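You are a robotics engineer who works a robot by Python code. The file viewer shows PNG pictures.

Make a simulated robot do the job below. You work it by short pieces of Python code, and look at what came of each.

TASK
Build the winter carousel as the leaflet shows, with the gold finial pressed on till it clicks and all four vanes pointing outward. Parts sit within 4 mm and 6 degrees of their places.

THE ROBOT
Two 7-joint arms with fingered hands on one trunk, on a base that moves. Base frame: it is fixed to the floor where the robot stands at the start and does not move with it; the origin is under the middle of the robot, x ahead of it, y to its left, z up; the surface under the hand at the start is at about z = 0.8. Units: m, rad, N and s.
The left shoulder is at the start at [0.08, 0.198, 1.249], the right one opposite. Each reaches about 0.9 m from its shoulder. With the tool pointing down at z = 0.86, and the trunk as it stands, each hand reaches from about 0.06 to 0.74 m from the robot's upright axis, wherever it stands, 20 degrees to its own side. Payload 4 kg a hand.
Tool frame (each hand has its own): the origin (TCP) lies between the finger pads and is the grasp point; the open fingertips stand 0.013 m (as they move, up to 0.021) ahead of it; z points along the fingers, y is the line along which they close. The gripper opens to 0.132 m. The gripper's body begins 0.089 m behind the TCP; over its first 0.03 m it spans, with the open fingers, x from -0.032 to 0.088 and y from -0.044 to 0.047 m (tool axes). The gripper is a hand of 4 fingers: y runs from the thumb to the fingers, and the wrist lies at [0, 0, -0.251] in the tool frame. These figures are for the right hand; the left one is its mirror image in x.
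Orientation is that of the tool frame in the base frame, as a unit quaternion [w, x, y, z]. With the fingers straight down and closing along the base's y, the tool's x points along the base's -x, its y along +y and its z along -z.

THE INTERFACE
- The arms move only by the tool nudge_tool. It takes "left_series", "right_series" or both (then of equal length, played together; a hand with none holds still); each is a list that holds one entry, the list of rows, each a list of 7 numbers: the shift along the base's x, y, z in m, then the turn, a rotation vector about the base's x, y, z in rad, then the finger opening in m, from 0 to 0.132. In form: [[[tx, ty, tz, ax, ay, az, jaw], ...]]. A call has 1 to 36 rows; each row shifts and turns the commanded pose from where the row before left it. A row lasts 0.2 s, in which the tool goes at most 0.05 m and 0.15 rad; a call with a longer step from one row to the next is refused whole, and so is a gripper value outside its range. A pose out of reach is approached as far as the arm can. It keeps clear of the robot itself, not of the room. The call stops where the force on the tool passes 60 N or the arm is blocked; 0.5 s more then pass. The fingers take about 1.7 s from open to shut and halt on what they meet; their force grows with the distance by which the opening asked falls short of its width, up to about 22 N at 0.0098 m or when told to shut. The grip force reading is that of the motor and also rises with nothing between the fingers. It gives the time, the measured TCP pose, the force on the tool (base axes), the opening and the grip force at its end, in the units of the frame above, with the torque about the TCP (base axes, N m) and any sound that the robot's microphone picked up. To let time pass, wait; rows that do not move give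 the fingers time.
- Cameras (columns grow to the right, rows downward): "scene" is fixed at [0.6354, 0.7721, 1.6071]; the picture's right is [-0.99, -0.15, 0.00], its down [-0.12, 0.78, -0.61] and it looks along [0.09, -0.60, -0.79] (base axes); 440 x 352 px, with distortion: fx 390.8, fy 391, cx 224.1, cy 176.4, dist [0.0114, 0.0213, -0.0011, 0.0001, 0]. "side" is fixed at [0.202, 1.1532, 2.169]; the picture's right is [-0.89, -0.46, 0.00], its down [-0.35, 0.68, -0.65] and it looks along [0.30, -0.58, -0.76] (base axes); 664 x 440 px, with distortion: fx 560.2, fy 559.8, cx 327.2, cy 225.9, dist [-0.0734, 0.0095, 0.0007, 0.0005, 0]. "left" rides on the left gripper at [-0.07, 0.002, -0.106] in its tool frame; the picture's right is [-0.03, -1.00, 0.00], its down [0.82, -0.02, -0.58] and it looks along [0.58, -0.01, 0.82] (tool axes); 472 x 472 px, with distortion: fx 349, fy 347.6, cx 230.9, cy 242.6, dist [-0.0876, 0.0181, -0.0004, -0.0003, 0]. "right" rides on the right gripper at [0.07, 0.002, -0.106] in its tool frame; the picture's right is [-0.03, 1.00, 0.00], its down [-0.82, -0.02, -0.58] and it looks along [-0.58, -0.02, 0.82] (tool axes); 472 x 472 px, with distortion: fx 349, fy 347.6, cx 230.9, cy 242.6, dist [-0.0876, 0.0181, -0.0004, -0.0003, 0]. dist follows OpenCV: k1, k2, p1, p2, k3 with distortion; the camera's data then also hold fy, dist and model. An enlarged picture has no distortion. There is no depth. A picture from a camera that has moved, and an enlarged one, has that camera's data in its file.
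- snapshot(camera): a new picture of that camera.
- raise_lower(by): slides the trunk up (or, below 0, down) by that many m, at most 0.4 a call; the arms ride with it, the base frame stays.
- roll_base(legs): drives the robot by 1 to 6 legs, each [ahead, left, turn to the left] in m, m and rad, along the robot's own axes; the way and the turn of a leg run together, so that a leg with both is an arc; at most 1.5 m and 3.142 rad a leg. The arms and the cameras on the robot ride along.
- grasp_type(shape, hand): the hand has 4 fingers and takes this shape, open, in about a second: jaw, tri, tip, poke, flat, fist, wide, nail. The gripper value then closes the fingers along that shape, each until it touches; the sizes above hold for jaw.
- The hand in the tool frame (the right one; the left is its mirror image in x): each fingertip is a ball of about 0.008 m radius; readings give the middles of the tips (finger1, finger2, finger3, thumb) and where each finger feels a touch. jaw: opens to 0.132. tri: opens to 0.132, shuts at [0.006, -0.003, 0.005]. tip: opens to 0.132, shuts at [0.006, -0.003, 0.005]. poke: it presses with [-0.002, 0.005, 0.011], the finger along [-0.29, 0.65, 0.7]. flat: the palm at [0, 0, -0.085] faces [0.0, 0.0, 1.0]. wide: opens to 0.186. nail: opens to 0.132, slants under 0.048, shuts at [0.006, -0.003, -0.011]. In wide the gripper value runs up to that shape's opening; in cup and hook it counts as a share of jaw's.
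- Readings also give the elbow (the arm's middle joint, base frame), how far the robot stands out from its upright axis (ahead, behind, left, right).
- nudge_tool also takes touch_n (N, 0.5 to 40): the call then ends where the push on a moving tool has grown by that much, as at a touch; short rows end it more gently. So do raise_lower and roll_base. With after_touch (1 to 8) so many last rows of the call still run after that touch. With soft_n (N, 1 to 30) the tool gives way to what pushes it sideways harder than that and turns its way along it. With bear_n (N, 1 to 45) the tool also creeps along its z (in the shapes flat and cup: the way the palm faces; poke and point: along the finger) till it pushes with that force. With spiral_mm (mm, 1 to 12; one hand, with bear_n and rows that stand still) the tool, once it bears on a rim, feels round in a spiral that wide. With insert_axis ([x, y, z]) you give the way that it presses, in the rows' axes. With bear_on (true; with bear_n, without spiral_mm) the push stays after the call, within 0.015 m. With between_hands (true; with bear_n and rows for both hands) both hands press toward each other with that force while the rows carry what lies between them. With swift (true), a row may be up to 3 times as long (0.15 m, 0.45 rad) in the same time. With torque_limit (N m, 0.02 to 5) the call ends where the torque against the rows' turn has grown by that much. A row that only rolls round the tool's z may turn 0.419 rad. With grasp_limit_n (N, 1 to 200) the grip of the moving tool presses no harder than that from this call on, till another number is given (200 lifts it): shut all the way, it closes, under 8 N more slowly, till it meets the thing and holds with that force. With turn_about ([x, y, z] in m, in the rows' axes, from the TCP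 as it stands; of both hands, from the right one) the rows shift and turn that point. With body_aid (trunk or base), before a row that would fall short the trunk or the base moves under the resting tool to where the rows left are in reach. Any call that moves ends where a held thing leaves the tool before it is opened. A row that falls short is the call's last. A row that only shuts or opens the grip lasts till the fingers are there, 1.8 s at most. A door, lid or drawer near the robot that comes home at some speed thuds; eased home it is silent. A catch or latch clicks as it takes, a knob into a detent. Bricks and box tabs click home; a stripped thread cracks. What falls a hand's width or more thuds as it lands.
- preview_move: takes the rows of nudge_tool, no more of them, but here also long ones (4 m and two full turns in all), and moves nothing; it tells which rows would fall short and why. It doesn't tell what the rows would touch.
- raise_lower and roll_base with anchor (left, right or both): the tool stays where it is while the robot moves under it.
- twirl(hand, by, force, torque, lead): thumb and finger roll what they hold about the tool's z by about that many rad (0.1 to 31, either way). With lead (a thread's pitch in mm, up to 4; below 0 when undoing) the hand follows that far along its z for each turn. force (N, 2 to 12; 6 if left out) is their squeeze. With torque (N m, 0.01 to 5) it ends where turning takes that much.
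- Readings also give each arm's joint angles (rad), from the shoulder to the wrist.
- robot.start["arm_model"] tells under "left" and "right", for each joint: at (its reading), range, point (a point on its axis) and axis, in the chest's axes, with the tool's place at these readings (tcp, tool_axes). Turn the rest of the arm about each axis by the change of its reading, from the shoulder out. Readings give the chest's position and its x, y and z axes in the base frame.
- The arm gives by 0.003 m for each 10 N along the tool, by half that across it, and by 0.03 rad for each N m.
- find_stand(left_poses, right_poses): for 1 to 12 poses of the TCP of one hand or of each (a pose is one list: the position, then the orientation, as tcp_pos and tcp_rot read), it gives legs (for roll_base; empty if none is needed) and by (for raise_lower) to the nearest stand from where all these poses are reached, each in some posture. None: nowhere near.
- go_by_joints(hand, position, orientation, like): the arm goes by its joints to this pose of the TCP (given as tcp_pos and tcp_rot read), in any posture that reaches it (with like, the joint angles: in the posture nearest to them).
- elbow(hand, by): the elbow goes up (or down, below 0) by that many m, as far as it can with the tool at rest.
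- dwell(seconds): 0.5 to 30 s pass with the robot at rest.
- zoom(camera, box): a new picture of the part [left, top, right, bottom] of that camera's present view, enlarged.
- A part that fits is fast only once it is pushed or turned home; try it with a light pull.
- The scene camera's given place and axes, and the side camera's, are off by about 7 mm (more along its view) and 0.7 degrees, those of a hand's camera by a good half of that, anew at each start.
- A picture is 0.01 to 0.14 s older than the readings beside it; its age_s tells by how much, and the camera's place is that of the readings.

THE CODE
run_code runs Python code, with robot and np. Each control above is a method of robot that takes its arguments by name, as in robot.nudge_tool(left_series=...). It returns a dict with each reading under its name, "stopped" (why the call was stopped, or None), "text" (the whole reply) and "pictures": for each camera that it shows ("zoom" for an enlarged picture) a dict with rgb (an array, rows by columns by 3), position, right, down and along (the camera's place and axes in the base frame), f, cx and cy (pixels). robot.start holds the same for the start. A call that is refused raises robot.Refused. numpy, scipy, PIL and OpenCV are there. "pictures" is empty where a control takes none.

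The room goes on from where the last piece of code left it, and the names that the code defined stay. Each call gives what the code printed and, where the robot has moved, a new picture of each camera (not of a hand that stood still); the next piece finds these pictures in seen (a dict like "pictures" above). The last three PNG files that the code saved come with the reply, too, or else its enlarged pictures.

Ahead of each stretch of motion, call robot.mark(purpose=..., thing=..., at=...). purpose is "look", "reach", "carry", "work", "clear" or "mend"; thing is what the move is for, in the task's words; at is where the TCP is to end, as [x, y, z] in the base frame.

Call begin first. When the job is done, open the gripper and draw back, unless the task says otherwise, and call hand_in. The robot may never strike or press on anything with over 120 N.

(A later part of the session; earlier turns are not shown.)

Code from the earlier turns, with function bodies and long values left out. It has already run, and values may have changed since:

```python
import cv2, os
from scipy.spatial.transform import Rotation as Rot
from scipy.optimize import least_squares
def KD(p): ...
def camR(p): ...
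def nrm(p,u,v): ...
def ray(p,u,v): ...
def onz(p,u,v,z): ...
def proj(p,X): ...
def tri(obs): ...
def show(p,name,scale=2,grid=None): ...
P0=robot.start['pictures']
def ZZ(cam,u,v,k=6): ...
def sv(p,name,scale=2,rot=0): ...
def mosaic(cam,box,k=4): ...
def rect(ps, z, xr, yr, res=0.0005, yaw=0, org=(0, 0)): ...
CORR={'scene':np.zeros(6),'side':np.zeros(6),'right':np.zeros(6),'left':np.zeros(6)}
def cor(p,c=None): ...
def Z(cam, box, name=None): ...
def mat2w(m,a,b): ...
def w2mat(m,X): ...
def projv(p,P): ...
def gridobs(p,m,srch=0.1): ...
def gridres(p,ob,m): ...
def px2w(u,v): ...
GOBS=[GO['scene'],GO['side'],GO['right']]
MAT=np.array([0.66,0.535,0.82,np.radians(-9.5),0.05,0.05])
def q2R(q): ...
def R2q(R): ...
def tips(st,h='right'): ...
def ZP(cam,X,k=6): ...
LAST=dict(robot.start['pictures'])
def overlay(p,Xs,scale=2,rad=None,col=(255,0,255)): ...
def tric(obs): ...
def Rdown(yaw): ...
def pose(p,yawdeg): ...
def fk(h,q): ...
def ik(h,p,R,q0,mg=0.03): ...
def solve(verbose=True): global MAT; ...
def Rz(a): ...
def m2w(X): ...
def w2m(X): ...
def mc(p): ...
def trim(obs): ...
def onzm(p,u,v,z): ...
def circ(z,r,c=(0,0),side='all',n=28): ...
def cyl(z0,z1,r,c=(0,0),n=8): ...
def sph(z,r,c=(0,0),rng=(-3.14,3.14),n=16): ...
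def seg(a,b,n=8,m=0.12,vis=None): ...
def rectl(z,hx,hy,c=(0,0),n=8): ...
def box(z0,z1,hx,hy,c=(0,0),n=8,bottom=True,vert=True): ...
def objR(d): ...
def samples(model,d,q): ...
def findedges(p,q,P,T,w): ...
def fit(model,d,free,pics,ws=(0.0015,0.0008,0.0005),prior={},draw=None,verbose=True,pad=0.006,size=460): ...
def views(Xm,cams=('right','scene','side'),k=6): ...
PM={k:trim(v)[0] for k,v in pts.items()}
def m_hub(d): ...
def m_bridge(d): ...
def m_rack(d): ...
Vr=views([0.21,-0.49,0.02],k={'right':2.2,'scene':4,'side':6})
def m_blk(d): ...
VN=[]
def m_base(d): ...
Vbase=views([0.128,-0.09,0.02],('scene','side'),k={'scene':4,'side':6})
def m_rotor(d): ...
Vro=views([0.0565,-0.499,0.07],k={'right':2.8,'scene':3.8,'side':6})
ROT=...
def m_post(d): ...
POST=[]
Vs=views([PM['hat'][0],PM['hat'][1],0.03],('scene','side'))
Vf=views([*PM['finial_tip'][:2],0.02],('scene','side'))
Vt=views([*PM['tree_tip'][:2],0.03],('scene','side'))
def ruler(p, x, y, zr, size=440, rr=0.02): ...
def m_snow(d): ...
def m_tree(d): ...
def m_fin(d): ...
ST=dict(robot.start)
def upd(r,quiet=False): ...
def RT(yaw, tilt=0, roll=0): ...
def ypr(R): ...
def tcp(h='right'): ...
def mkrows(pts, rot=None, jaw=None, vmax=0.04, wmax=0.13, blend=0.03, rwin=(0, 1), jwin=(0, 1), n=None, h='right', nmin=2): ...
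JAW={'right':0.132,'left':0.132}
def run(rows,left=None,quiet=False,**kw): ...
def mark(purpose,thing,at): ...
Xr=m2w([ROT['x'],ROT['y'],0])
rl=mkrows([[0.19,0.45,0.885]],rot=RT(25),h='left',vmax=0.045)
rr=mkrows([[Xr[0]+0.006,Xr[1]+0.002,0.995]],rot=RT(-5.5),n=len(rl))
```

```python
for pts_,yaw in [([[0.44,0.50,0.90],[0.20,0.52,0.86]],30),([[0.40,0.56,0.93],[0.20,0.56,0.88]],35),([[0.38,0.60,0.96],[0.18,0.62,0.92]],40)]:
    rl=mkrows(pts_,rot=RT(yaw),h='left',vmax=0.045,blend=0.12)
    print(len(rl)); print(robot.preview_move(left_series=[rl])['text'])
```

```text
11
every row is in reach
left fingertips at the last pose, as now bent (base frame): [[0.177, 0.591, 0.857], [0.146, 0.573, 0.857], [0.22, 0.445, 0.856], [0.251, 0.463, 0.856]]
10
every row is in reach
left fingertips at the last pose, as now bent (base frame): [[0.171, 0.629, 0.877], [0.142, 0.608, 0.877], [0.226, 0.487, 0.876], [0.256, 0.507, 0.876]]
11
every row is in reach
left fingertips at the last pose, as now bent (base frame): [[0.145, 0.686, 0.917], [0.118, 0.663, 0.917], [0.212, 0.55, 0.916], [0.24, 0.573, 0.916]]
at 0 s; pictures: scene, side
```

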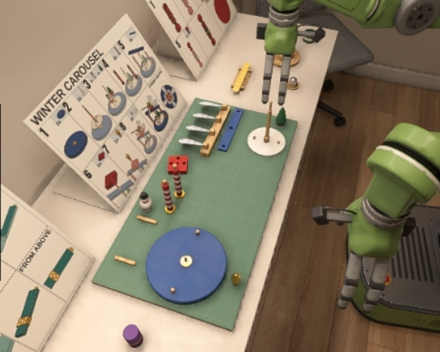

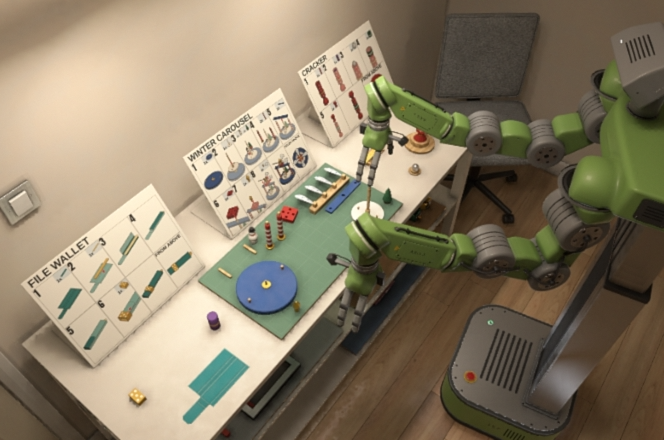

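```python
rl=mkrows([[0.40,0.56,0.93],[0.20,0.56,0.88]],rot=RT(35),h='left',vmax=0.045,blend=0.12)
tgt=[Xr[0]+0.006,Xr[1]+0.002,0.995]
rr=mkrows([tgt],rot=RT(-5.5),n=len(rl))
mark('reach','carousel rotor (white disc with shaft)',tgt)
r=run(rr,left=rl)
print(r['text'])
r=upd(robot.raise_lower(by=0.105,anchor='right'))
print(r['text'])
```

```text
t=3.2 stopped: None | tcp [0.6348 0.0391 0.9949] ypr [-5.27 -0.11 -0.12] F [1.0, -0.9, 0.8] w 0.1318 g 0.1 | left joints allow a turn about the tool's z of: [5.236, -1.047] / right joints allow a turn about the tool's z of: [2.094, -4.189]
time: 3.2
left_tcp_pos: [0.1991, 0.5591, 0.881]
left_tcp_rot: [0.0, -0.299, 0.954, 0.001]
left_ft_force: [0.5, 0.1, 0.1]
left_wrist_torque: [0.03, 0.01, 0.0]
left_width: 0.1319
left_gripper_force: 0.0
left_shape: jaw
left_fingertips: [[-0.0182, 0.0746, 0.0051], [0.0182, 0.0735, 0.0045], [0.0179, -0.0738, 0.0052], [-0.0184, -0.074, 0.005]]
left_joint angles: [1.253, -0.527, 1.602, 0.876, 1.012, -2.538, 1.939]
left_elbow: [0.1072, 0.2769, 1.0543]
right_tcp_pos: [0.6348, 0.0391, 0.9949]
right_tcp_rot: [-0.001, 0.046, 0.999, -0.001]
right_ft_force: [1.0, -0.9, 0.8]
right_wrist_torque: [0.0, 0.01, 0.02]
right_width: 0.1318
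right_gripper_force: 0.1
right_shape: jaw
right_fingertips: [[0.0185, 0.0731, 0.0054], [-0.0176, 0.0745, 0.0048], [-0.0182, -0.0746, 0.0046], [0.0179, -0.0736, 0.0047]]
right_joint angles: [-0.403, 0.934, 0.51, 0.534, 2.07, 2.608, 0.997]
right_elbow: [0.364, -0.0781, 1.1609]
left joints allow a turn about the tool's z of: [5.236, -1.047]
right joints allow a turn about the tool's z of: [2.094, -4.189]
trunk travel left (down, up): [-0.659, 0.181]
robot x, y, heading: [0.0013, -0.0012, 0.001]
stands out: [0.695, 0.275, 0.642, 0.285]
chest position: [0.0031, 0.002, 1.246]
chest axes: [[1.0, 0.0, -0.0022], [0.0, 1.0, -0.0015], [0.0022, 0.0015, 1.0]]
t=5.1 stopped: None | tcp [0.6351 0.04   0.995 ] ypr [-5.27 -0.11 -0.12] F [-0.9, -0.2, -0.1] w 0.1318 g 0.2 | right hand out of reach, approached as far as the arm can: row 1
time: 5.1
left_tcp_pos: [0.1982, 0.5576, 0.8995]
left_tcp_rot: [0.0, -0.299, 0.954, 0.001]
left_ft_force: [0.4, 1.0, -0.1]
left_wrist_torque: [-0.01, -0.04, 0.03]
left_width: 0.1319
left_gripper_force: 0.0
left_shape: jaw
left_fingertips: [[-0.0182, 0.0746, 0.0051], [0.0182, 0.0735, 0.0045], [0.0179, -0.0738, 0.0052], [-0.0184, -0.074, 0.005]]
left_joint angles: [1.253, -0.538, 1.658, 0.845, 1.038, -2.571, 1.963]
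left_elbow: [0.1017, 0.274, 1.0671]
right_tcp_pos: [0.6351, 0.04, 0.995]
right_tcp_rot: [-0.001, 0.046, 0.999, -0.001]
right_ft_force: [-0.9, -0.2, -0.1]
right_wrist_torque: [0.02, 0.01, -0.02]
right_width: 0.1318
right_gripper_force: 0.2
right_shape: jaw
right_fingertips: [[0.0185, 0.0731, 0.0054], [-0.0176, 0.0745, 0.0048], [-0.0182, -0.0746, 0.0046], [0.0179, -0.0736, 0.0047]]
right_joint angles: [-0.403, 0.92, 0.518, 0.525, 2.096, 2.576, 1.023]
right_elbow: [0.3606, -0.0785, 1.1609]
right hand out of reach, approached as far as the arm can: row 1
trunk travel left (down, up): [-0.662, 0.178]
robot x, y, heading: [0.0013, -0.0012, 0.001]
stands out: [0.695, 0.275, 0.641, 0.285]
chest position: [0.003, 0.0024, 1.2512]
chest axes: [[1.0, 0.0, -0.0022], [0.0, 1.0, -0.0015], [0.0022, 0.0015, 1.0]]
at 5 s; pictures: scene, right, left, side
```

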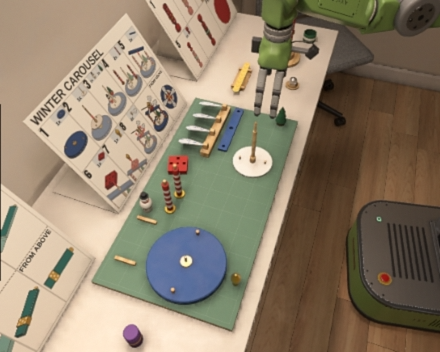

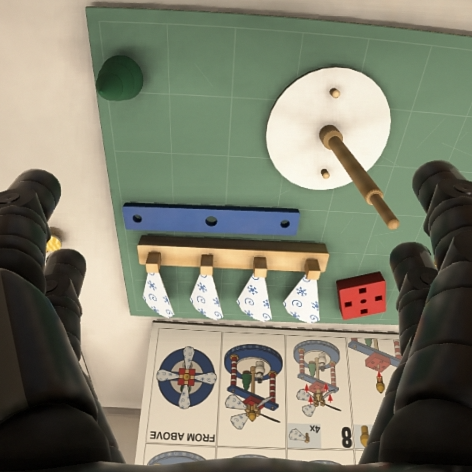

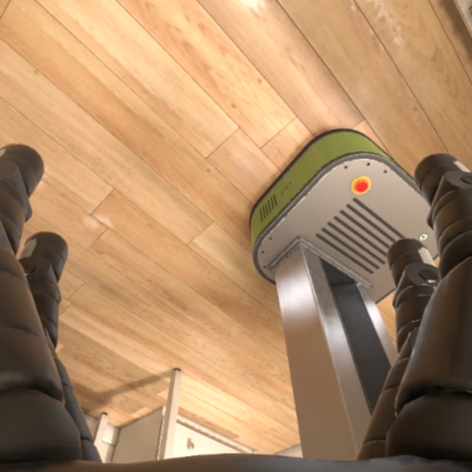

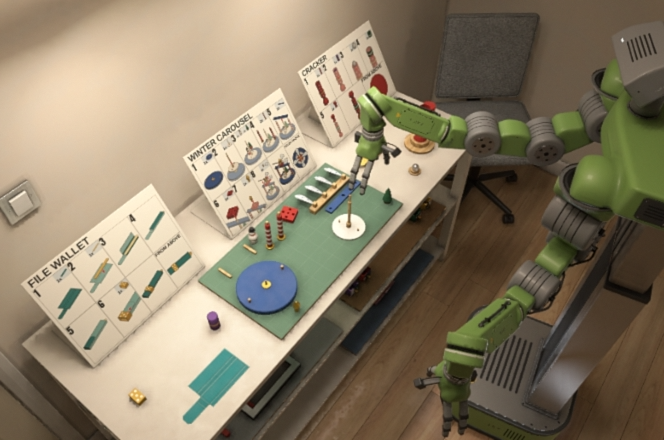

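```python
print(r['pictures'].keys())
for k,p in seen.items(): LAST[k]=p
pr=dict(seen['right'],cam='right'); psn=dict(seen['scene'],cam='scene')
X=trim([(pr,393,223),(psn,254,125)]); print(X)
X=X[0]
Vro=views([X[0],X[1],0.07],k={'right':2.2,'scene':3.8,'side':6})
a=onzm(pr,335.5,92,0.014); b=onzm(pr,325,174,0.014); print(a,b)
ROT2=fit(m_rotor,dict(ROT,x=(a[0]+b[0])/2,y=(a[1]+b[1])/2,yaw=np.arctan2(*(b-a)[[1,0]]),rx=0,ry=0),['x','y','z','yaw','rx','ry'],Vro,draw='a',size=500,ws=(0.003,0.002,0.001,0.0006))
d=np.abs(seen['scene']['rgb'].astype(int)-P0['scene']['rgb']).max(-1); d2=np.abs(seen['side']['rgb'].astype(int)-P0['side']['rgb']).max(-1)
sv(np.clip(d*3,0,255).astype(np.uint8),'b',2); sv(np.clip(d2*3,0,255).astype(np.uint8),'c',1.5)
```

```text
dict_keys([])
(array([ 0.0751, -0.415 ,  0.1413]), [np.float64(0.0007655627683319494), np.float64(0.0007655627683319566)])
[ 0.036  -0.4217  0.014 ] [ 0.1039 -0.4163  0.014 ]
x=72.43(0.04) y=-417.15(0.06) z=1.06(0.09) yaw=4.49(0.14) rx=-0.07(0.04) ry=0.01(0.03) | n=370 inl=0.96
at 5 s; pictures: a.png, b.png, c.png
```

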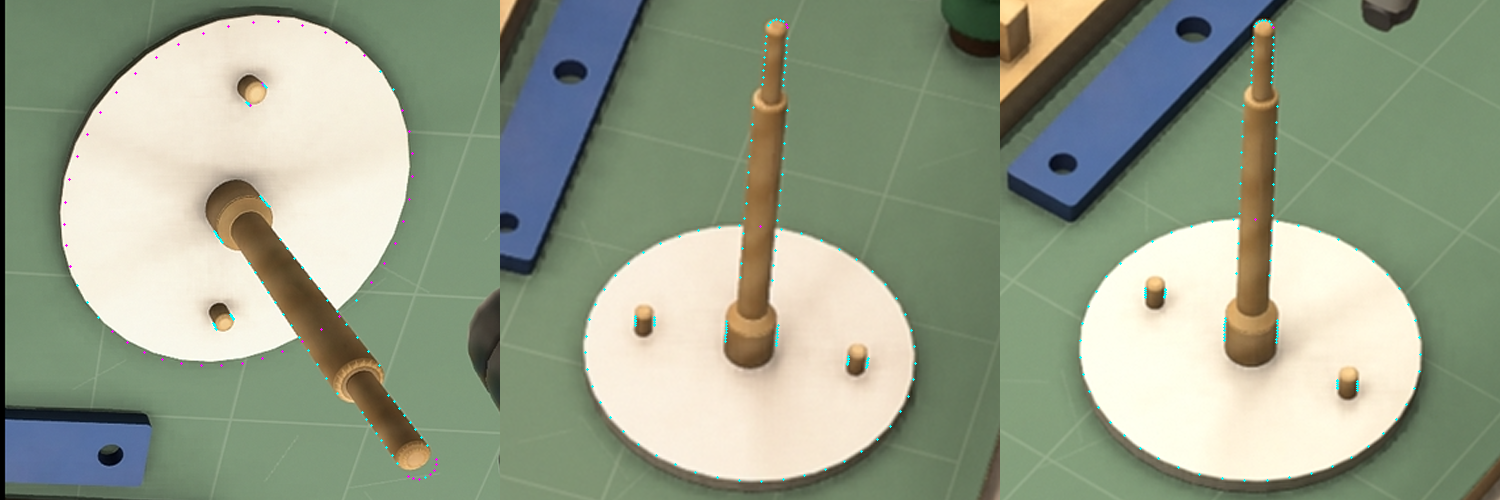

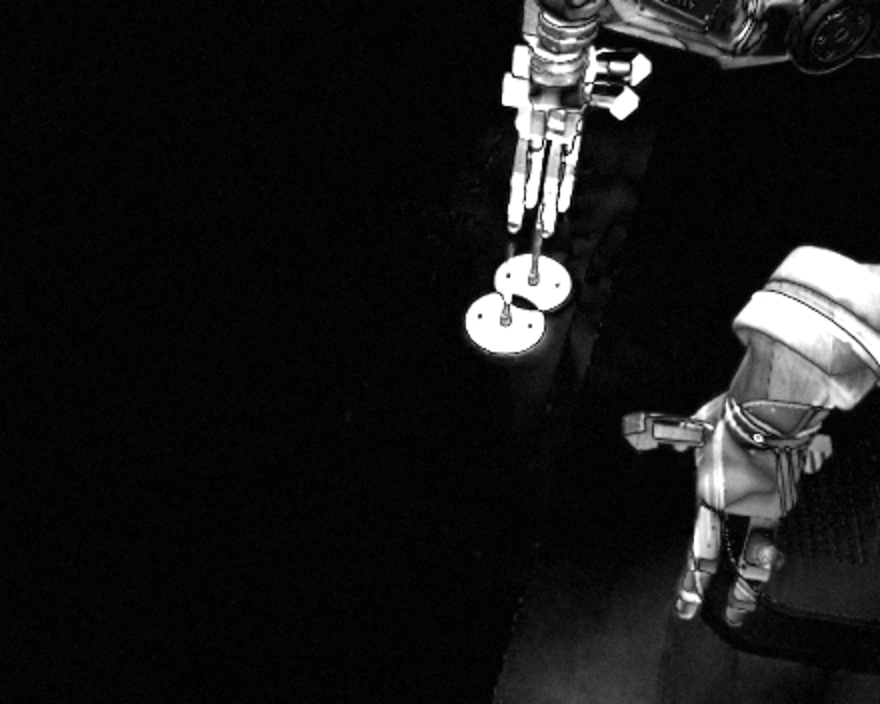

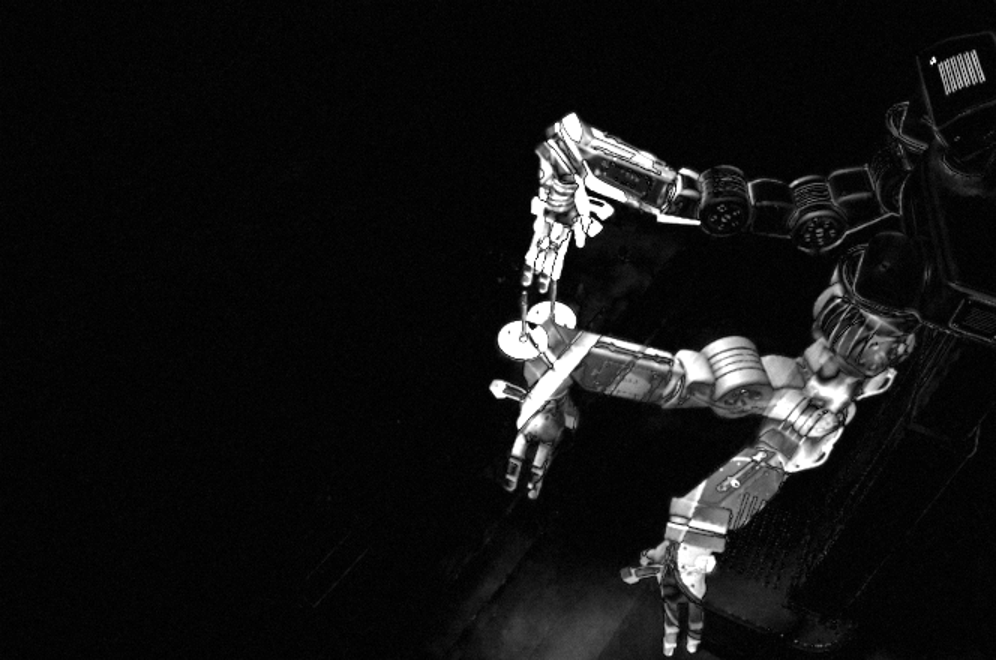

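```python
def handgrid(add=True,k=3,box=(0,0,472,472),verbose=True):
    # grid lines in the right hand camera at the present pose -> its pose in the mat frame
    ps=mosaic('right',list(box),k); c=CORR['right'].copy(); c0=c.copy(); p=ps[0]
    for srch in(0.1,0.05):
        obs=np.concatenate([gridobs(cor(q,c),MAT,srch) for q in ps])
        if len(obs)<8: print('few grid points',len(obs)); return None
        r=least_squares(lambda c:np.r_[gridres(cor(p,c),obs,MAT)/0.0001,(c-c0)[:3]/0.001,(c-c0)[3:]/0.003],c,loss='soft_l1',x_scale=0.001); c=r.x
        e=gridres(cor(p,c),obs,MAT)
    ob=obs[abs(e)<0.0004]
    if add: GOBS.append((p,ob))
    q=cor(p,c); HP['raw']=np.array(p['position']); HP['pose']=(w2m(q['position']),Rz(MAT[3]).T@camR(q)); HP['c']=c
    if verbose: print('grid n',len(ob),'med',round(np.median(abs(e))*1000,3),'dc',(c-c0)*1000)
    return c
HP={}
def views(Xm,cams=('right','scene','side'),k=6):
    out=[ZP(c,m2w(Xm),(k.get(c,6) if isinstance(k,dict) else k)) for c in cams]
    for p in out:
        if p['cam']=='right' and 'raw' in HP and np.allclose(p['position'],HP['raw'],atol=2e-4): p['matpose']=HP['pose']
    return out
handgrid(); solve()
Vro=views([0.0724,-0.417,0.07],k={'right':2.2,'scene':3.8,'side':6})
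ROT2=fit(m_rotor,dict(ROT2,z=0,rx=0,ry=0),['x','y','z','yaw','rx','ry'],Vro,ws=(0.002,0.001,0.0006))
print(m2w([ROT2['x'],ROT2['y'],0]))
print(robot.preview_move(right_series=[[[0,0,-0.0175,0,0,0,0.132]]*6])['text'])
sv(seen['side'],'a',1)
```

```text
grid n 134 med 0.03 dc [ 0.0426  1.6079  1.3569  0.2503  1.1185 -0.5884]
mat [0.65966, 0.54101, 0.81311, -0.17161, 0.05, 0.05] -9.832347939148672 [1.0914 0.7267 0.9387 2.1253]
scene [  4.2023  -1.792  -15.0245  -6.0306  -5.9165  -2.8695] [1.5219 0.6694 1.0235 0.1755 1.2991 1.6942]
side [-1.8359 -0.2355  6.7083 -6.7407  0.8969  3.014 ] [2.4513 0.7058 1.0503 0.1843 1.3764 1.6279]
right [-2.8389 -1.4852 -5.7956 -1.7666  2.4775  0.2879] [0.7251 0.5881 0.9932 0.7285 1.395  1.8164]
pose noise [[-0.0507 -0.6298 -0.6476 -0.0772 -0.2747  0.3897]
 [ 0.0761  0.7156  0.6626 -0.1877  0.5281 -0.3298]]
x=73.03(0.02) y=-417.97(0.03) z=-0.03(0.06) yaw=5.11(0.09) rx=0.00(0.02) ry=0.01(0.02) | n=411 inl=1.00
[0.6602 0.1167 0.8131]
every row is in reach
right fingertips at the last pose, as now bent (base frame): [[0.623, 0.115, 0.885], [0.659, 0.112, 0.885], [0.646, -0.035, 0.885], [0.61, -0.032, 0.885]]
at 5 s; pictures: scene, side, a.png
```

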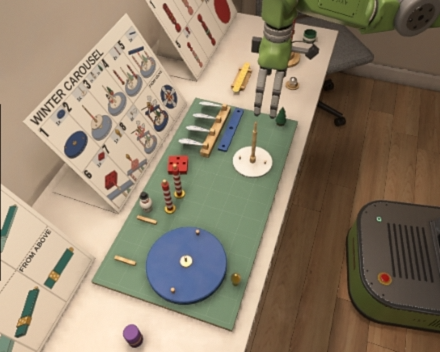

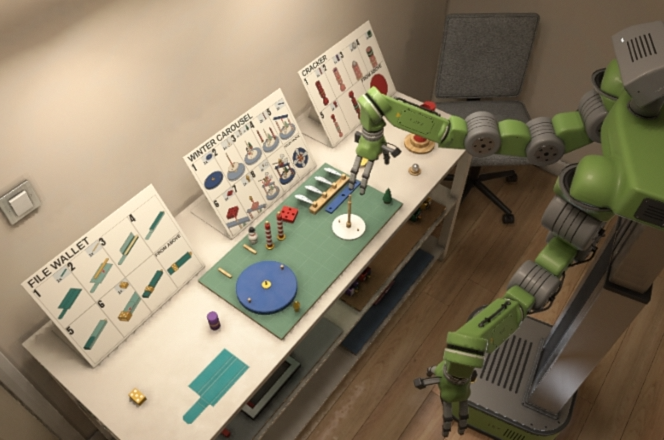

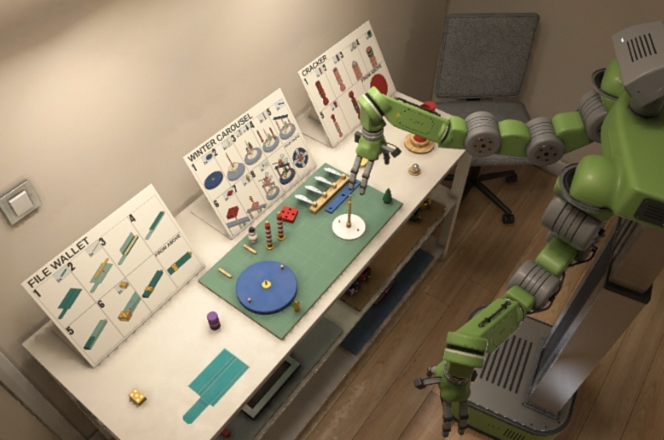

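```python
mark('reach','carousel rotor (white disc with shaft)',tcp()[0])
r=upd(robot.roll_base(legs=[[0.065,0.105,0]],anchor='right'))
print(ST['robot x, y, heading'],ST['chest position'],ST['right_joint angles'])
if 'out of reach' not in r['text'] and not r['stopped']:
    r=upd(robot.raise_lower(by=0.10,anchor='right'))
    print(ST['robot x, y, heading'],ST['chest position'],ST['right_joint angles'],ST['left_tcp_pos'])
```

```text
t=8.1 stopped: None | tcp [0.6351 0.0403 0.9953] ypr [-5.16 -0.11 -0.12] F [-0.3, -0.1, 0.0] w 0.1318 g 0.0 | 
[0.0628, 0.1043, 0.004] [0.0679, 0.1067, 1.2518] [-0.262, 0.312, 1.309, 0.436, 1.861, 2.847, 0.644]
t=10.1 stopped: None | tcp [0.6337 0.0391 0.9932] ypr [-5.16 -0.22 -0.12] F [-0.5, 0.4, -0.1] w 0.1318 g 0.0 | 
[0.0627, 0.1041, 0.004] [0.067, 0.1068, 1.3486] [-0.262, 0.248, 0.949, 0.78, 2.066, 2.613, 0.852] [0.2655, 0.6624, 0.9985]
at 10 s; pictures: scene, left, side
```

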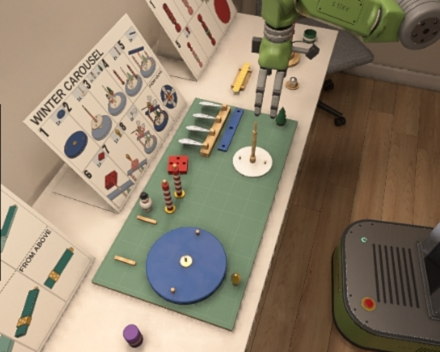

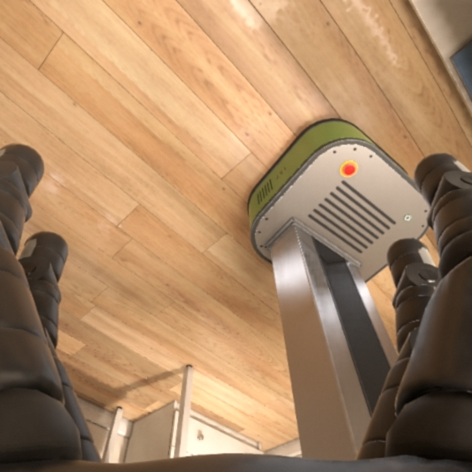

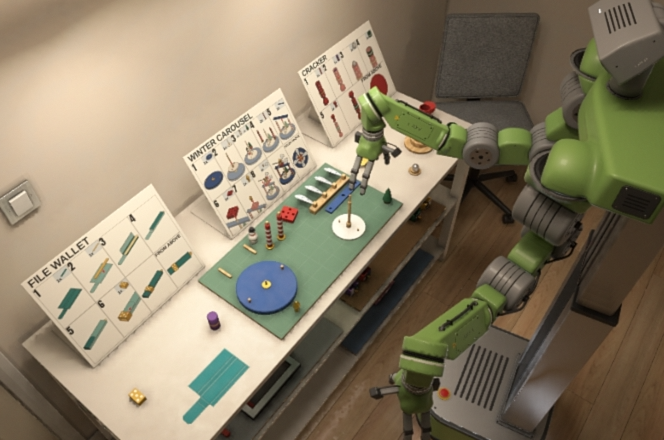

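```python
r=upd(robot.roll_base(legs=[[0.187,0.293,0]],anchor='right'))
print(ST['robot x, y, heading'],ST['chest position'],ST['right_joint angles'],ST['left_tcp_pos'],ST['stands out'])
if 'out of reach' not in r['text'] and not r['stopped']:
    r=upd(robot.grasp_type(shape='tip',hand='right')); print(ST['right_fingertips'])
```

```text
t=17.5 stopped: None | tcp [0.6348 0.0416 0.995 ] ypr [-5.16 -0.11 -0.12] F [0.3, -0.1, -0.1] w 0.1318 g 0.1 | 
[0.2495, 0.3976, 0.003] [0.2512, 0.4004, 1.3484] [0.492, -0.691, 1.641, 1.058, 2.004, 2.686, 0.035] [0.4484, 0.9573, 0.9986] [0.433, 0.275, 0.641, 0.444]
t=18.4 stopped: None | tcp [0.6347 0.0411 0.9949] ypr [-5.16 -0.11 -0.12] F [0.1, -0.6, -0.4] w 0.1318 g 0.1 | 
[[0.0185, 0.0731, 0.0054], [-0.0176, 0.0745, 0.0048], [-0.0182, -0.0746, 0.0046], [0.0179, -0.0736, 0.0047]]
at 18 s; pictures: scene, left, side
```

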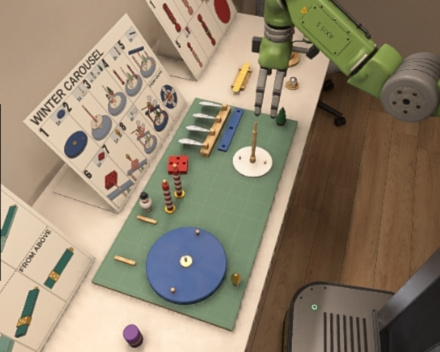

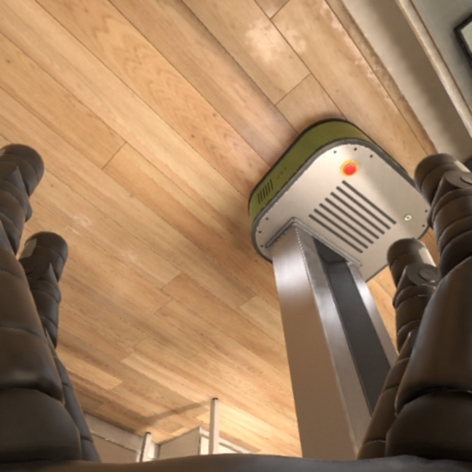

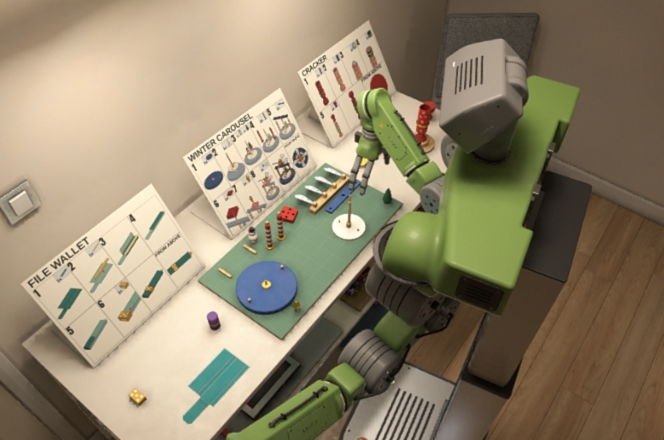

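```python
for k,p in seen.items(): LAST[k]=p
Vro=views([ROT2['x'],ROT2['y'],0.07],('scene','side'),k={'scene':3.8,'side':6})
chk=fit(m_rotor,ROT2,['x','y','yaw'],Vro)
PIN=np.array([0.006,-0.003,0.005])
def tcpfor(Xw,R,pin=None): return np.asarray(Xw)-R@(PIN if pin is None else pin)
R=RT(-4.8); tg=tcpfor(m2w([ROT2['x'],ROT2['y'],0.167]),R); print(tg)
mark('reach','carousel rotor (white disc with shaft)',tg)
r=run(mkrows([tg],rot=R,jaw=0.04,n=7)); print(ST['right_fingertips'])
```

```text
x=73.02(0.03) y=-417.97(0.05) yaw=5.12(0.24) | n=273 inl=0.99
[0.6665 0.1192 0.9851]
t=21.0 stopped: None | tcp [0.6665 0.1193 0.9857] ypr [-5.16 -0.22 -0.12] F [1.3, -0.4, 0.6] w 0.0379 g 0.1 | right joints allow a turn about the tool's z of: [2.793, -3.316]
[[0.0183, 0.026, 0.0045], [-0.0181, 0.0258, 0.0045], [-0.0181, -0.0273, 0.0049], [0.018, -0.0272, 0.0052]]
at 21 s; pictures: scene, right, side, 149_zoom.png, 150_zoom.png
```

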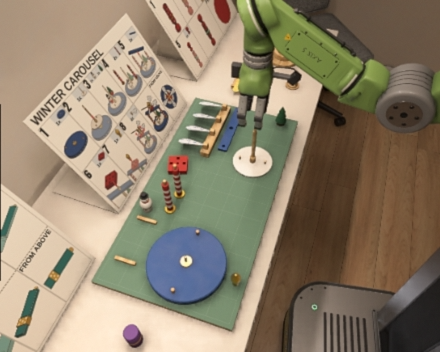

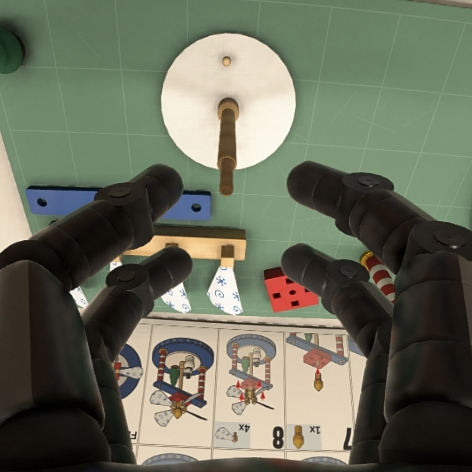

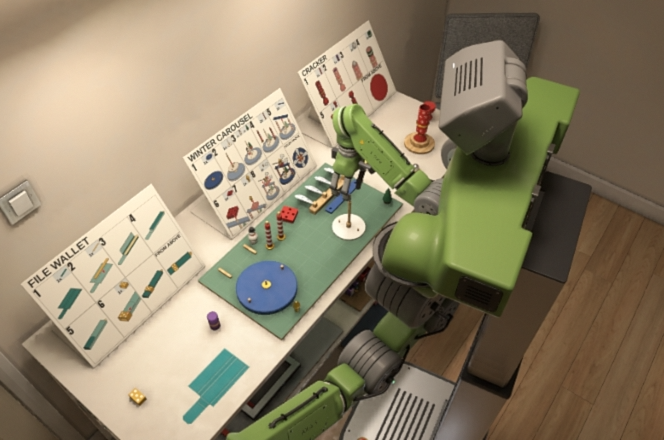

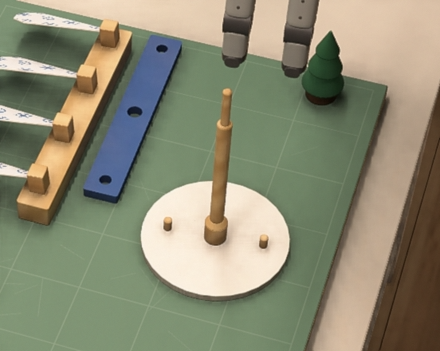

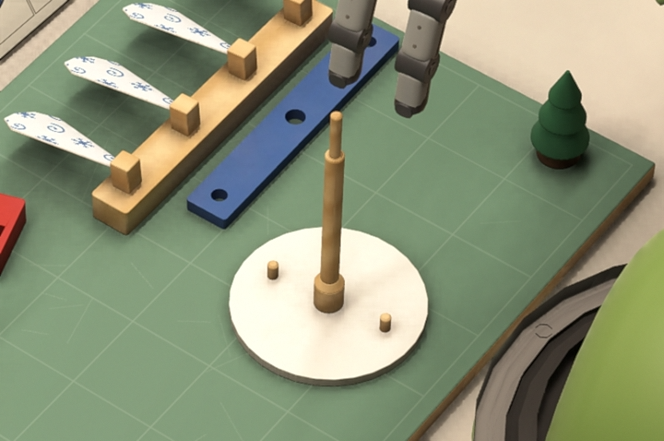

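```python
for k,p in seen.items(): LAST[k]=p
handgrid(); solve()
T=tips(ST)
h1=Z('right',[120,120,356,356]); h2=ZP('scene',T.mean(0)+[0,0,0.025],5); h3=ZP('side',T.mean(0)+[0,0,0.025],6)
im=overlay(h1,T,2,0.008); sv((255*(im/255.)**0.6).astype(np.uint8),'a',1); sv(overlay(h2,T,2,0.008),'b',1); sv(overlay(h3,T,2,0.008),'c',1)
```

```text
grid n 123 med 0.013 dc [ 0.7987  0.6558 -1.0505  0.3575  1.2943 -2.5295]
mat [0.66001, 0.54072, 0.81288, -0.17264, 0.05, 0.05] -9.89181545016323 [0.9932 0.7176 0.9337 1.8916]
scene [  3.6591  -1.9215 -14.627   -6.0295  -5.2879  -2.0442] [1.3694 0.6486 1.0176 0.1755 1.1595 1.5086]
side [-2.7833 -0.3002  7.0737 -6.7403  1.5655  3.8069] [2.1994 0.687  1.0447 0.1843 1.2273 1.4495]
right [-2.7786 -1.4998 -6.0348 -1.6383  2.3054  0.281 ] [0.7191 0.5795 0.9837 0.6008 1.2277 1.6151]
pose noise [[-0.2531 -0.8577 -0.348  -0.0926 -0.8119  1.1728]
 [-0.1487  0.5069  0.9932 -0.2413 -0.0025  0.4617]
 [ 0.4319  0.4301 -0.6402  0.0871  1.0657 -1.5748]]
at 21 s; pictures: a.png, b.png, c.png
```

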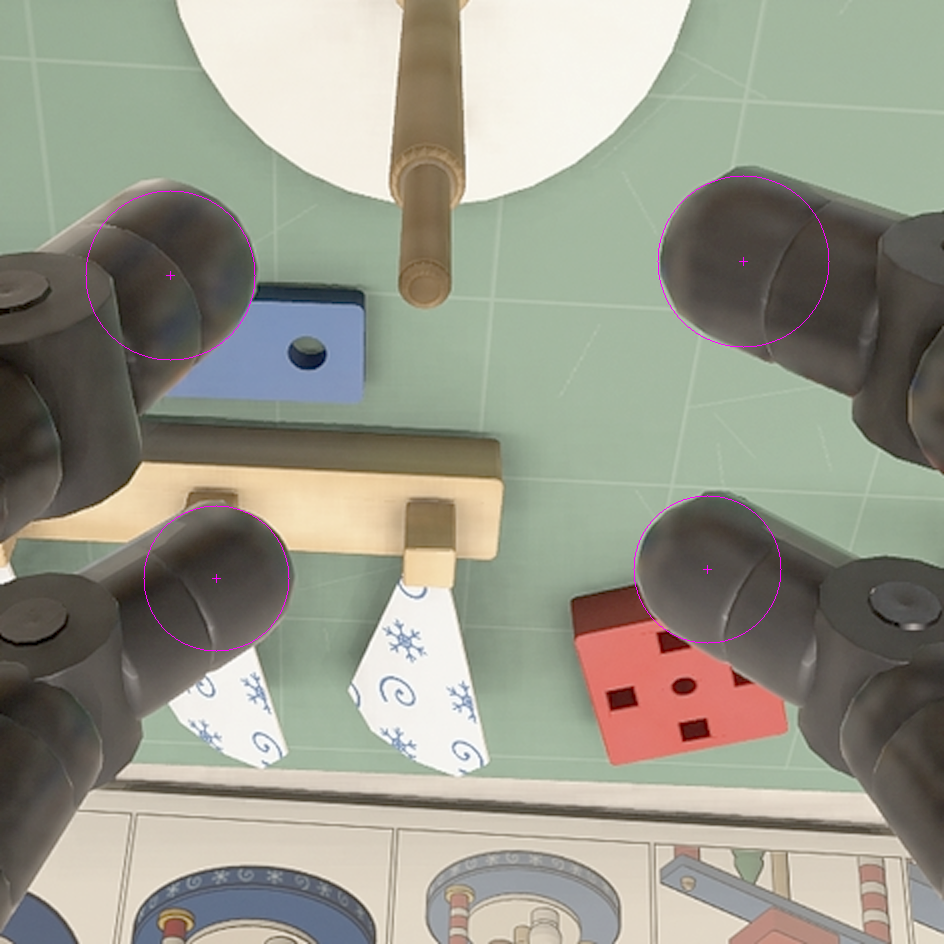

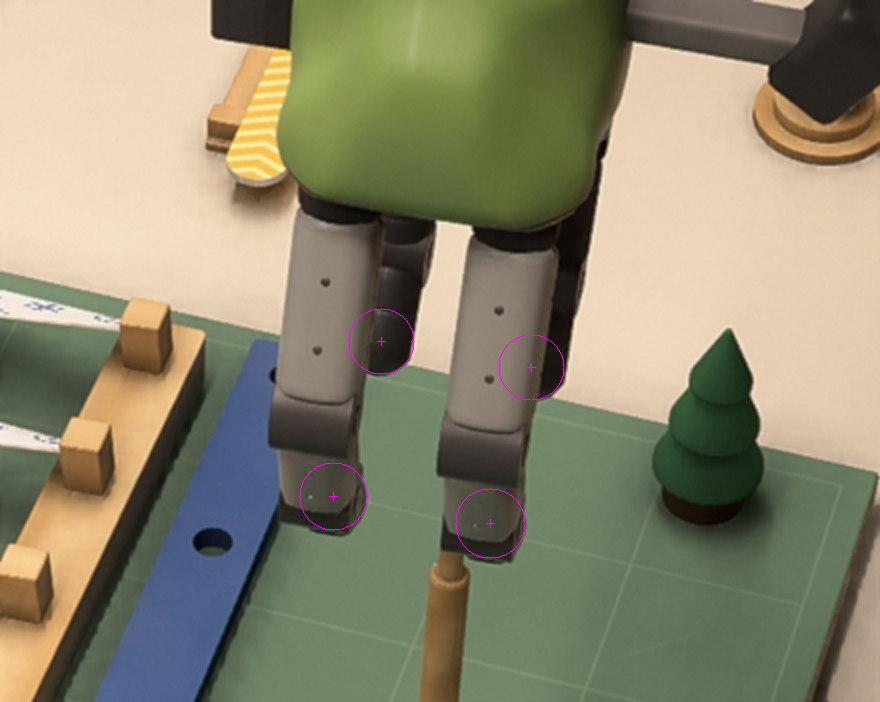

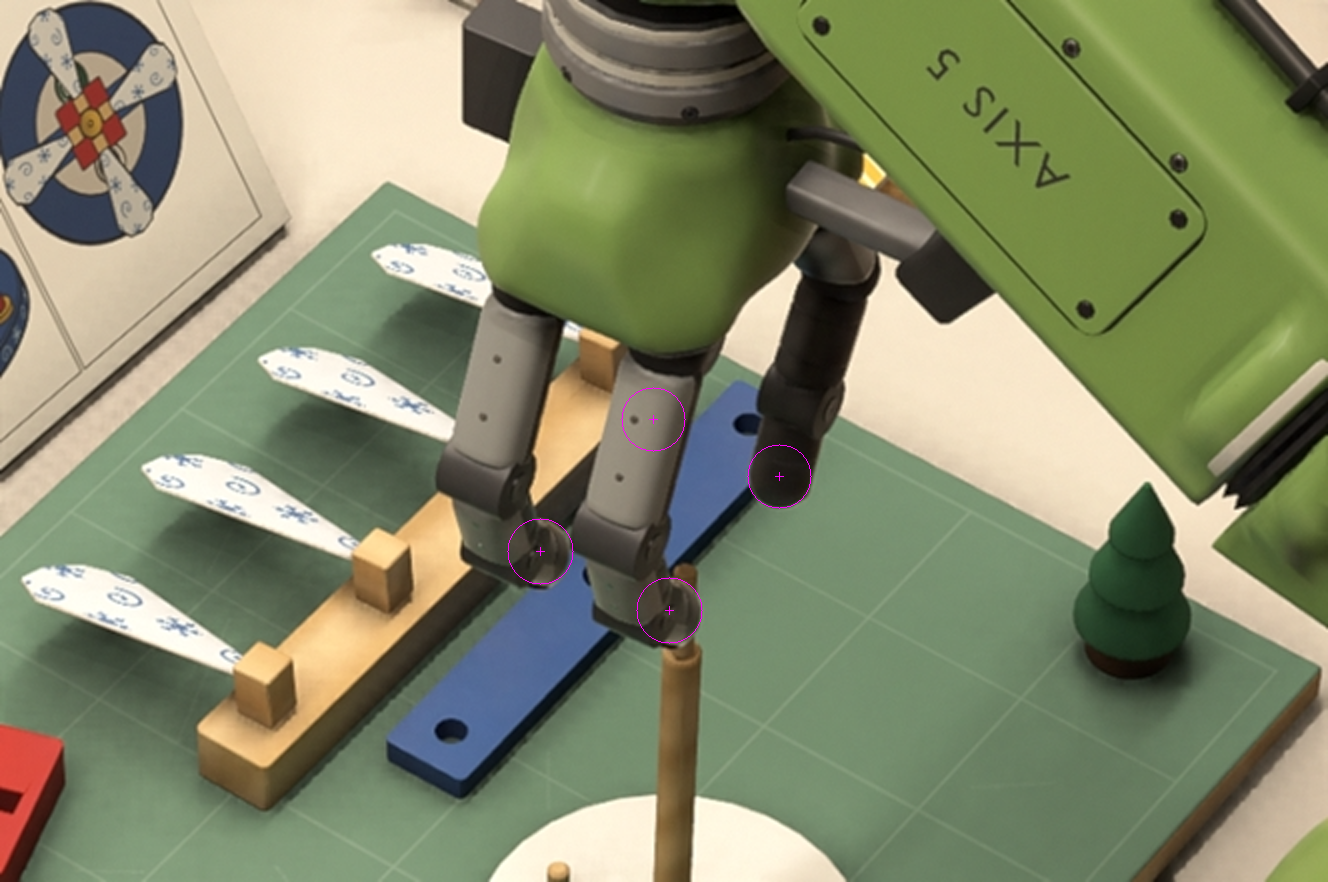

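```python
p_,R_=tcp(); CAMRAW=((h1['position']-p_)@R_, R_.T@camR(h1)); print(CAMRAW)
def camtool():
    c=CORR['right']; return CAMRAW[0]+CAMRAW[1]@c[:3], CAMRAW[1]@Rot.from_rotvec(c[3:]).as_matrix()
def toolm():
    # tool pose in the mat frame: by the grid if this pose was fitted, else by the readings
    if 'raw' in HP and HP.get('tcp') is not None and np.allclose(HP['tcp'],ST['right_tcp_pos'],atol=1e-5):
        t,Rc=camtool(); R=HP['pose'][1]@Rc.T; return HP['pose'][0]-R@t,R
    p,R=tcp(); return w2m(p),Rz(MAT[3]).T@R
HP['tcp']=np.array(ST['right_tcp_pos'])
_hg=handgrid
def handgrid(*a,**k):
    c=_hg(*a,**k)
    if c is not None:
        HP['tcp']=np.array(ST['right_tcp_pos']); p,R=toolm(); print('tool by grid - by reading (mm)',(p-w2m(tcp()[0]))*1000,'ypr(mat)',ypr(R))
    return c
pm,Rm=toolm(); print((pm-w2m(tcp()[0]))*1000, ypr(Rm))
h1['matpose']=HP['pose']
def m_ball(rng):
    return lambda d:[sph(0,d['r'],rng=rng,n=24)]
FT=np.array(ST['right_fingertips']); out=[]
for i in range(4):
    X=pm+Rm@FT[i]; hp=views(X,('right',),k=5)[0]
    # inner, free side of the ball in the hand camera
    q=mc(hp); a=np.linspace(0,2*np.pi,72,endpoint=False); c=projv(q,X); dist=(X-q['position'])@q['along']
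    Pp,Tt=sph(0,0.008,rng=(0,2*np.pi),n=73)(q['position']-X); uv=projv(q,Pp+X)-c
    sel=(uv[:,0]*(-1 if i<2 else 1)>0.15*np.linalg.norm(uv,axis=1))&(uv[:,1]>-0.75*np.linalg.norm(uv,axis=1))
    e,nv,ok,ppm=findedges(hp,q,(Pp+X)[sel],Tt[sel],0.0008)
    D=np.array([ray(q,*x)[1] for x in e[ok]]); o=q['position']
    rr=least_squares(lambda x:np.r_[(np.linalg.norm(np.cross(D,x-o),axis=1)-0.008)/0.0001,(x-X)/0.001],X,loss='cauchy',x_scale=0.001)
    print(i,'reading',FT[i]*1000,'seen',((rr.x-pm)@Rm)*1000,'n',ok.sum(),np.round(np.std(rr.fun[:-3]),2)); out.append((rr.x-pm)@Rm)
```

```text
(array([ 0.0698,  0.002 , -0.1059]), array([[-0.0266, -0.8152, -0.5785],
       [ 0.9996, -0.0223, -0.0145],
       [-0.001 , -0.5787,  0.8155]]))
[-0.0451  0.6189  0.7941] [ 4.84 -0.24 -0.14]
0 reading [18.3 26.   4.5] seen [18.5984 26.5     4.6197] n 26 0.81
1 reading [-18.1  25.8   4.5] seen [-18.0786  26.3213   4.1796] n 26 1.32
2 reading [-18.1 -27.3   4.9] seen [-18.0909 -26.9516   4.6817] n 25 1.47
3 reading [ 18.  -27.2   5.2] seen [ 18.3725 -27.165    5.1646] n 26 3.11
at 21 s; pictures: 173_zoom.png, 174_zoom.png, 175_zoom.png
```

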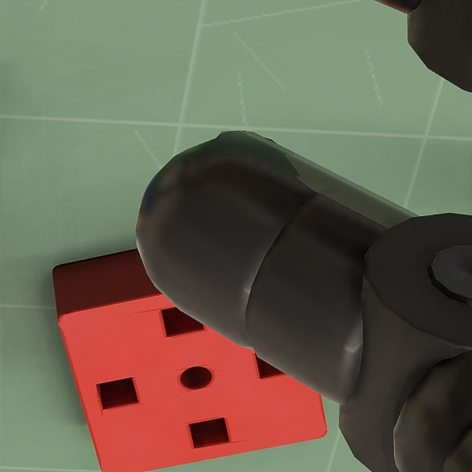

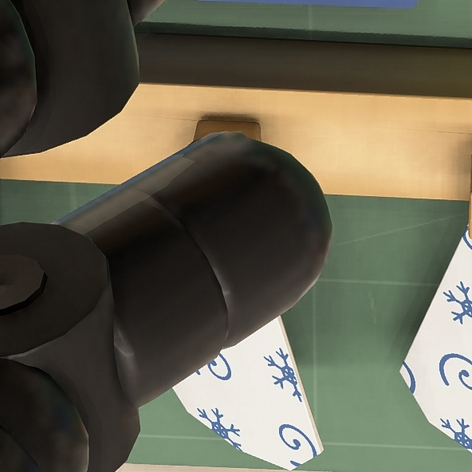

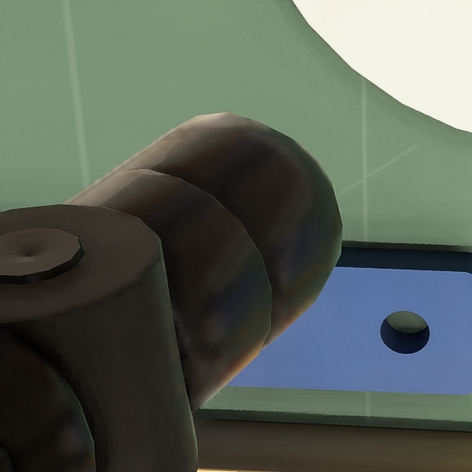

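```python
PA=np.array([0.0184,-0.0003,0.005]); PB=np.array([-0.0181,-0.0003,0.0045])
def plan(Xs,Rm_=None,pin=PA,Rs=None,**kw):
    # Xs: places (mat frame) for the tool point pin; Rm_: final tool rotation (mat frame); Rs: rotation assumed at each place
    pm,Rm=toolm(); p,R=tcp(); W=Rz(MAT[3])
    rots=[Rm] if Rm_ is None else (Rm_ if isinstance(Rm_,list) else [Rm_])
    if Rs is None: Rs=[rots[-1]]*len(Xs)
    pts=[p+W@(np.asarray(X,float)-Rr@pin-pm) for X,Rr in zip(Xs,Rs)]
    rw=[W@Rr@Rm.T@W.T@R for Rr in rots]
    return mkrows(pts,rot=rw,**kw),pts[-1]
def after(r):
    for k,p in r['pictures'].items():
        if k!='zoom': LAST[k]=p
def snap():
    p=robot.snapshot(camera='right')['pictures']['right']; LAST['right']=p; return p
G=np.array([ROT2['x'],ROT2['y'],0.108])
rows,end=plan([G+[0,0,0.04],G],RT(5.0),jaw=0.024,blend=0.02,vmax=0.02)
mark('reach','carousel rotor (white disc with shaft)',end)
r=run(rows); print(r['pictures'].keys()); snap(); handgrid()
pm,Rm=toolm(); print('pinch - target',(pm+Rm@PA-G)*1000, ST['right_fingertips'])
Vro=views([ROT2['x'],ROT2['y'],0.06],k={'right':2.2,'scene':3.8,'side':6})
chk=fit(m_rotor,ROT2,['x','y','yaw'],Vro,draw='a')
```

```text
t=22.5 stopped: None | tcp [0.6788 0.1154 0.9243] ypr [-4.59  0.22  0.12] F [-0.2, -1.0, -0.4] w 0.0238 g 0.1 | right joints allow a turn about the tool's z of: [2.793, -3.491]
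dict_keys([])
grid n 57 med 0.017 dc [ 1.4444 -0.1206  0.1225  0.2108  0.1314  2.9839]
tool by grid - by reading (mm) [-0.3456  0.3744  1.1637] ypr(mat) [ 5.35  0.21 -0.11]
pinch - target [-0.0696  0.5508 -0.4804] [[0.0183, 0.0173, 0.0048], [-0.0186, 0.0177, 0.0052], [-0.0184, -0.0176, 0.0044], [0.0184, -0.0178, 0.0047]]
x=72.95(0.03) y=-417.91(0.02) yaw=5.00(0.09) | n=351 inl=0.96
at 23 s; pictures: scene, right, side, a.png
```

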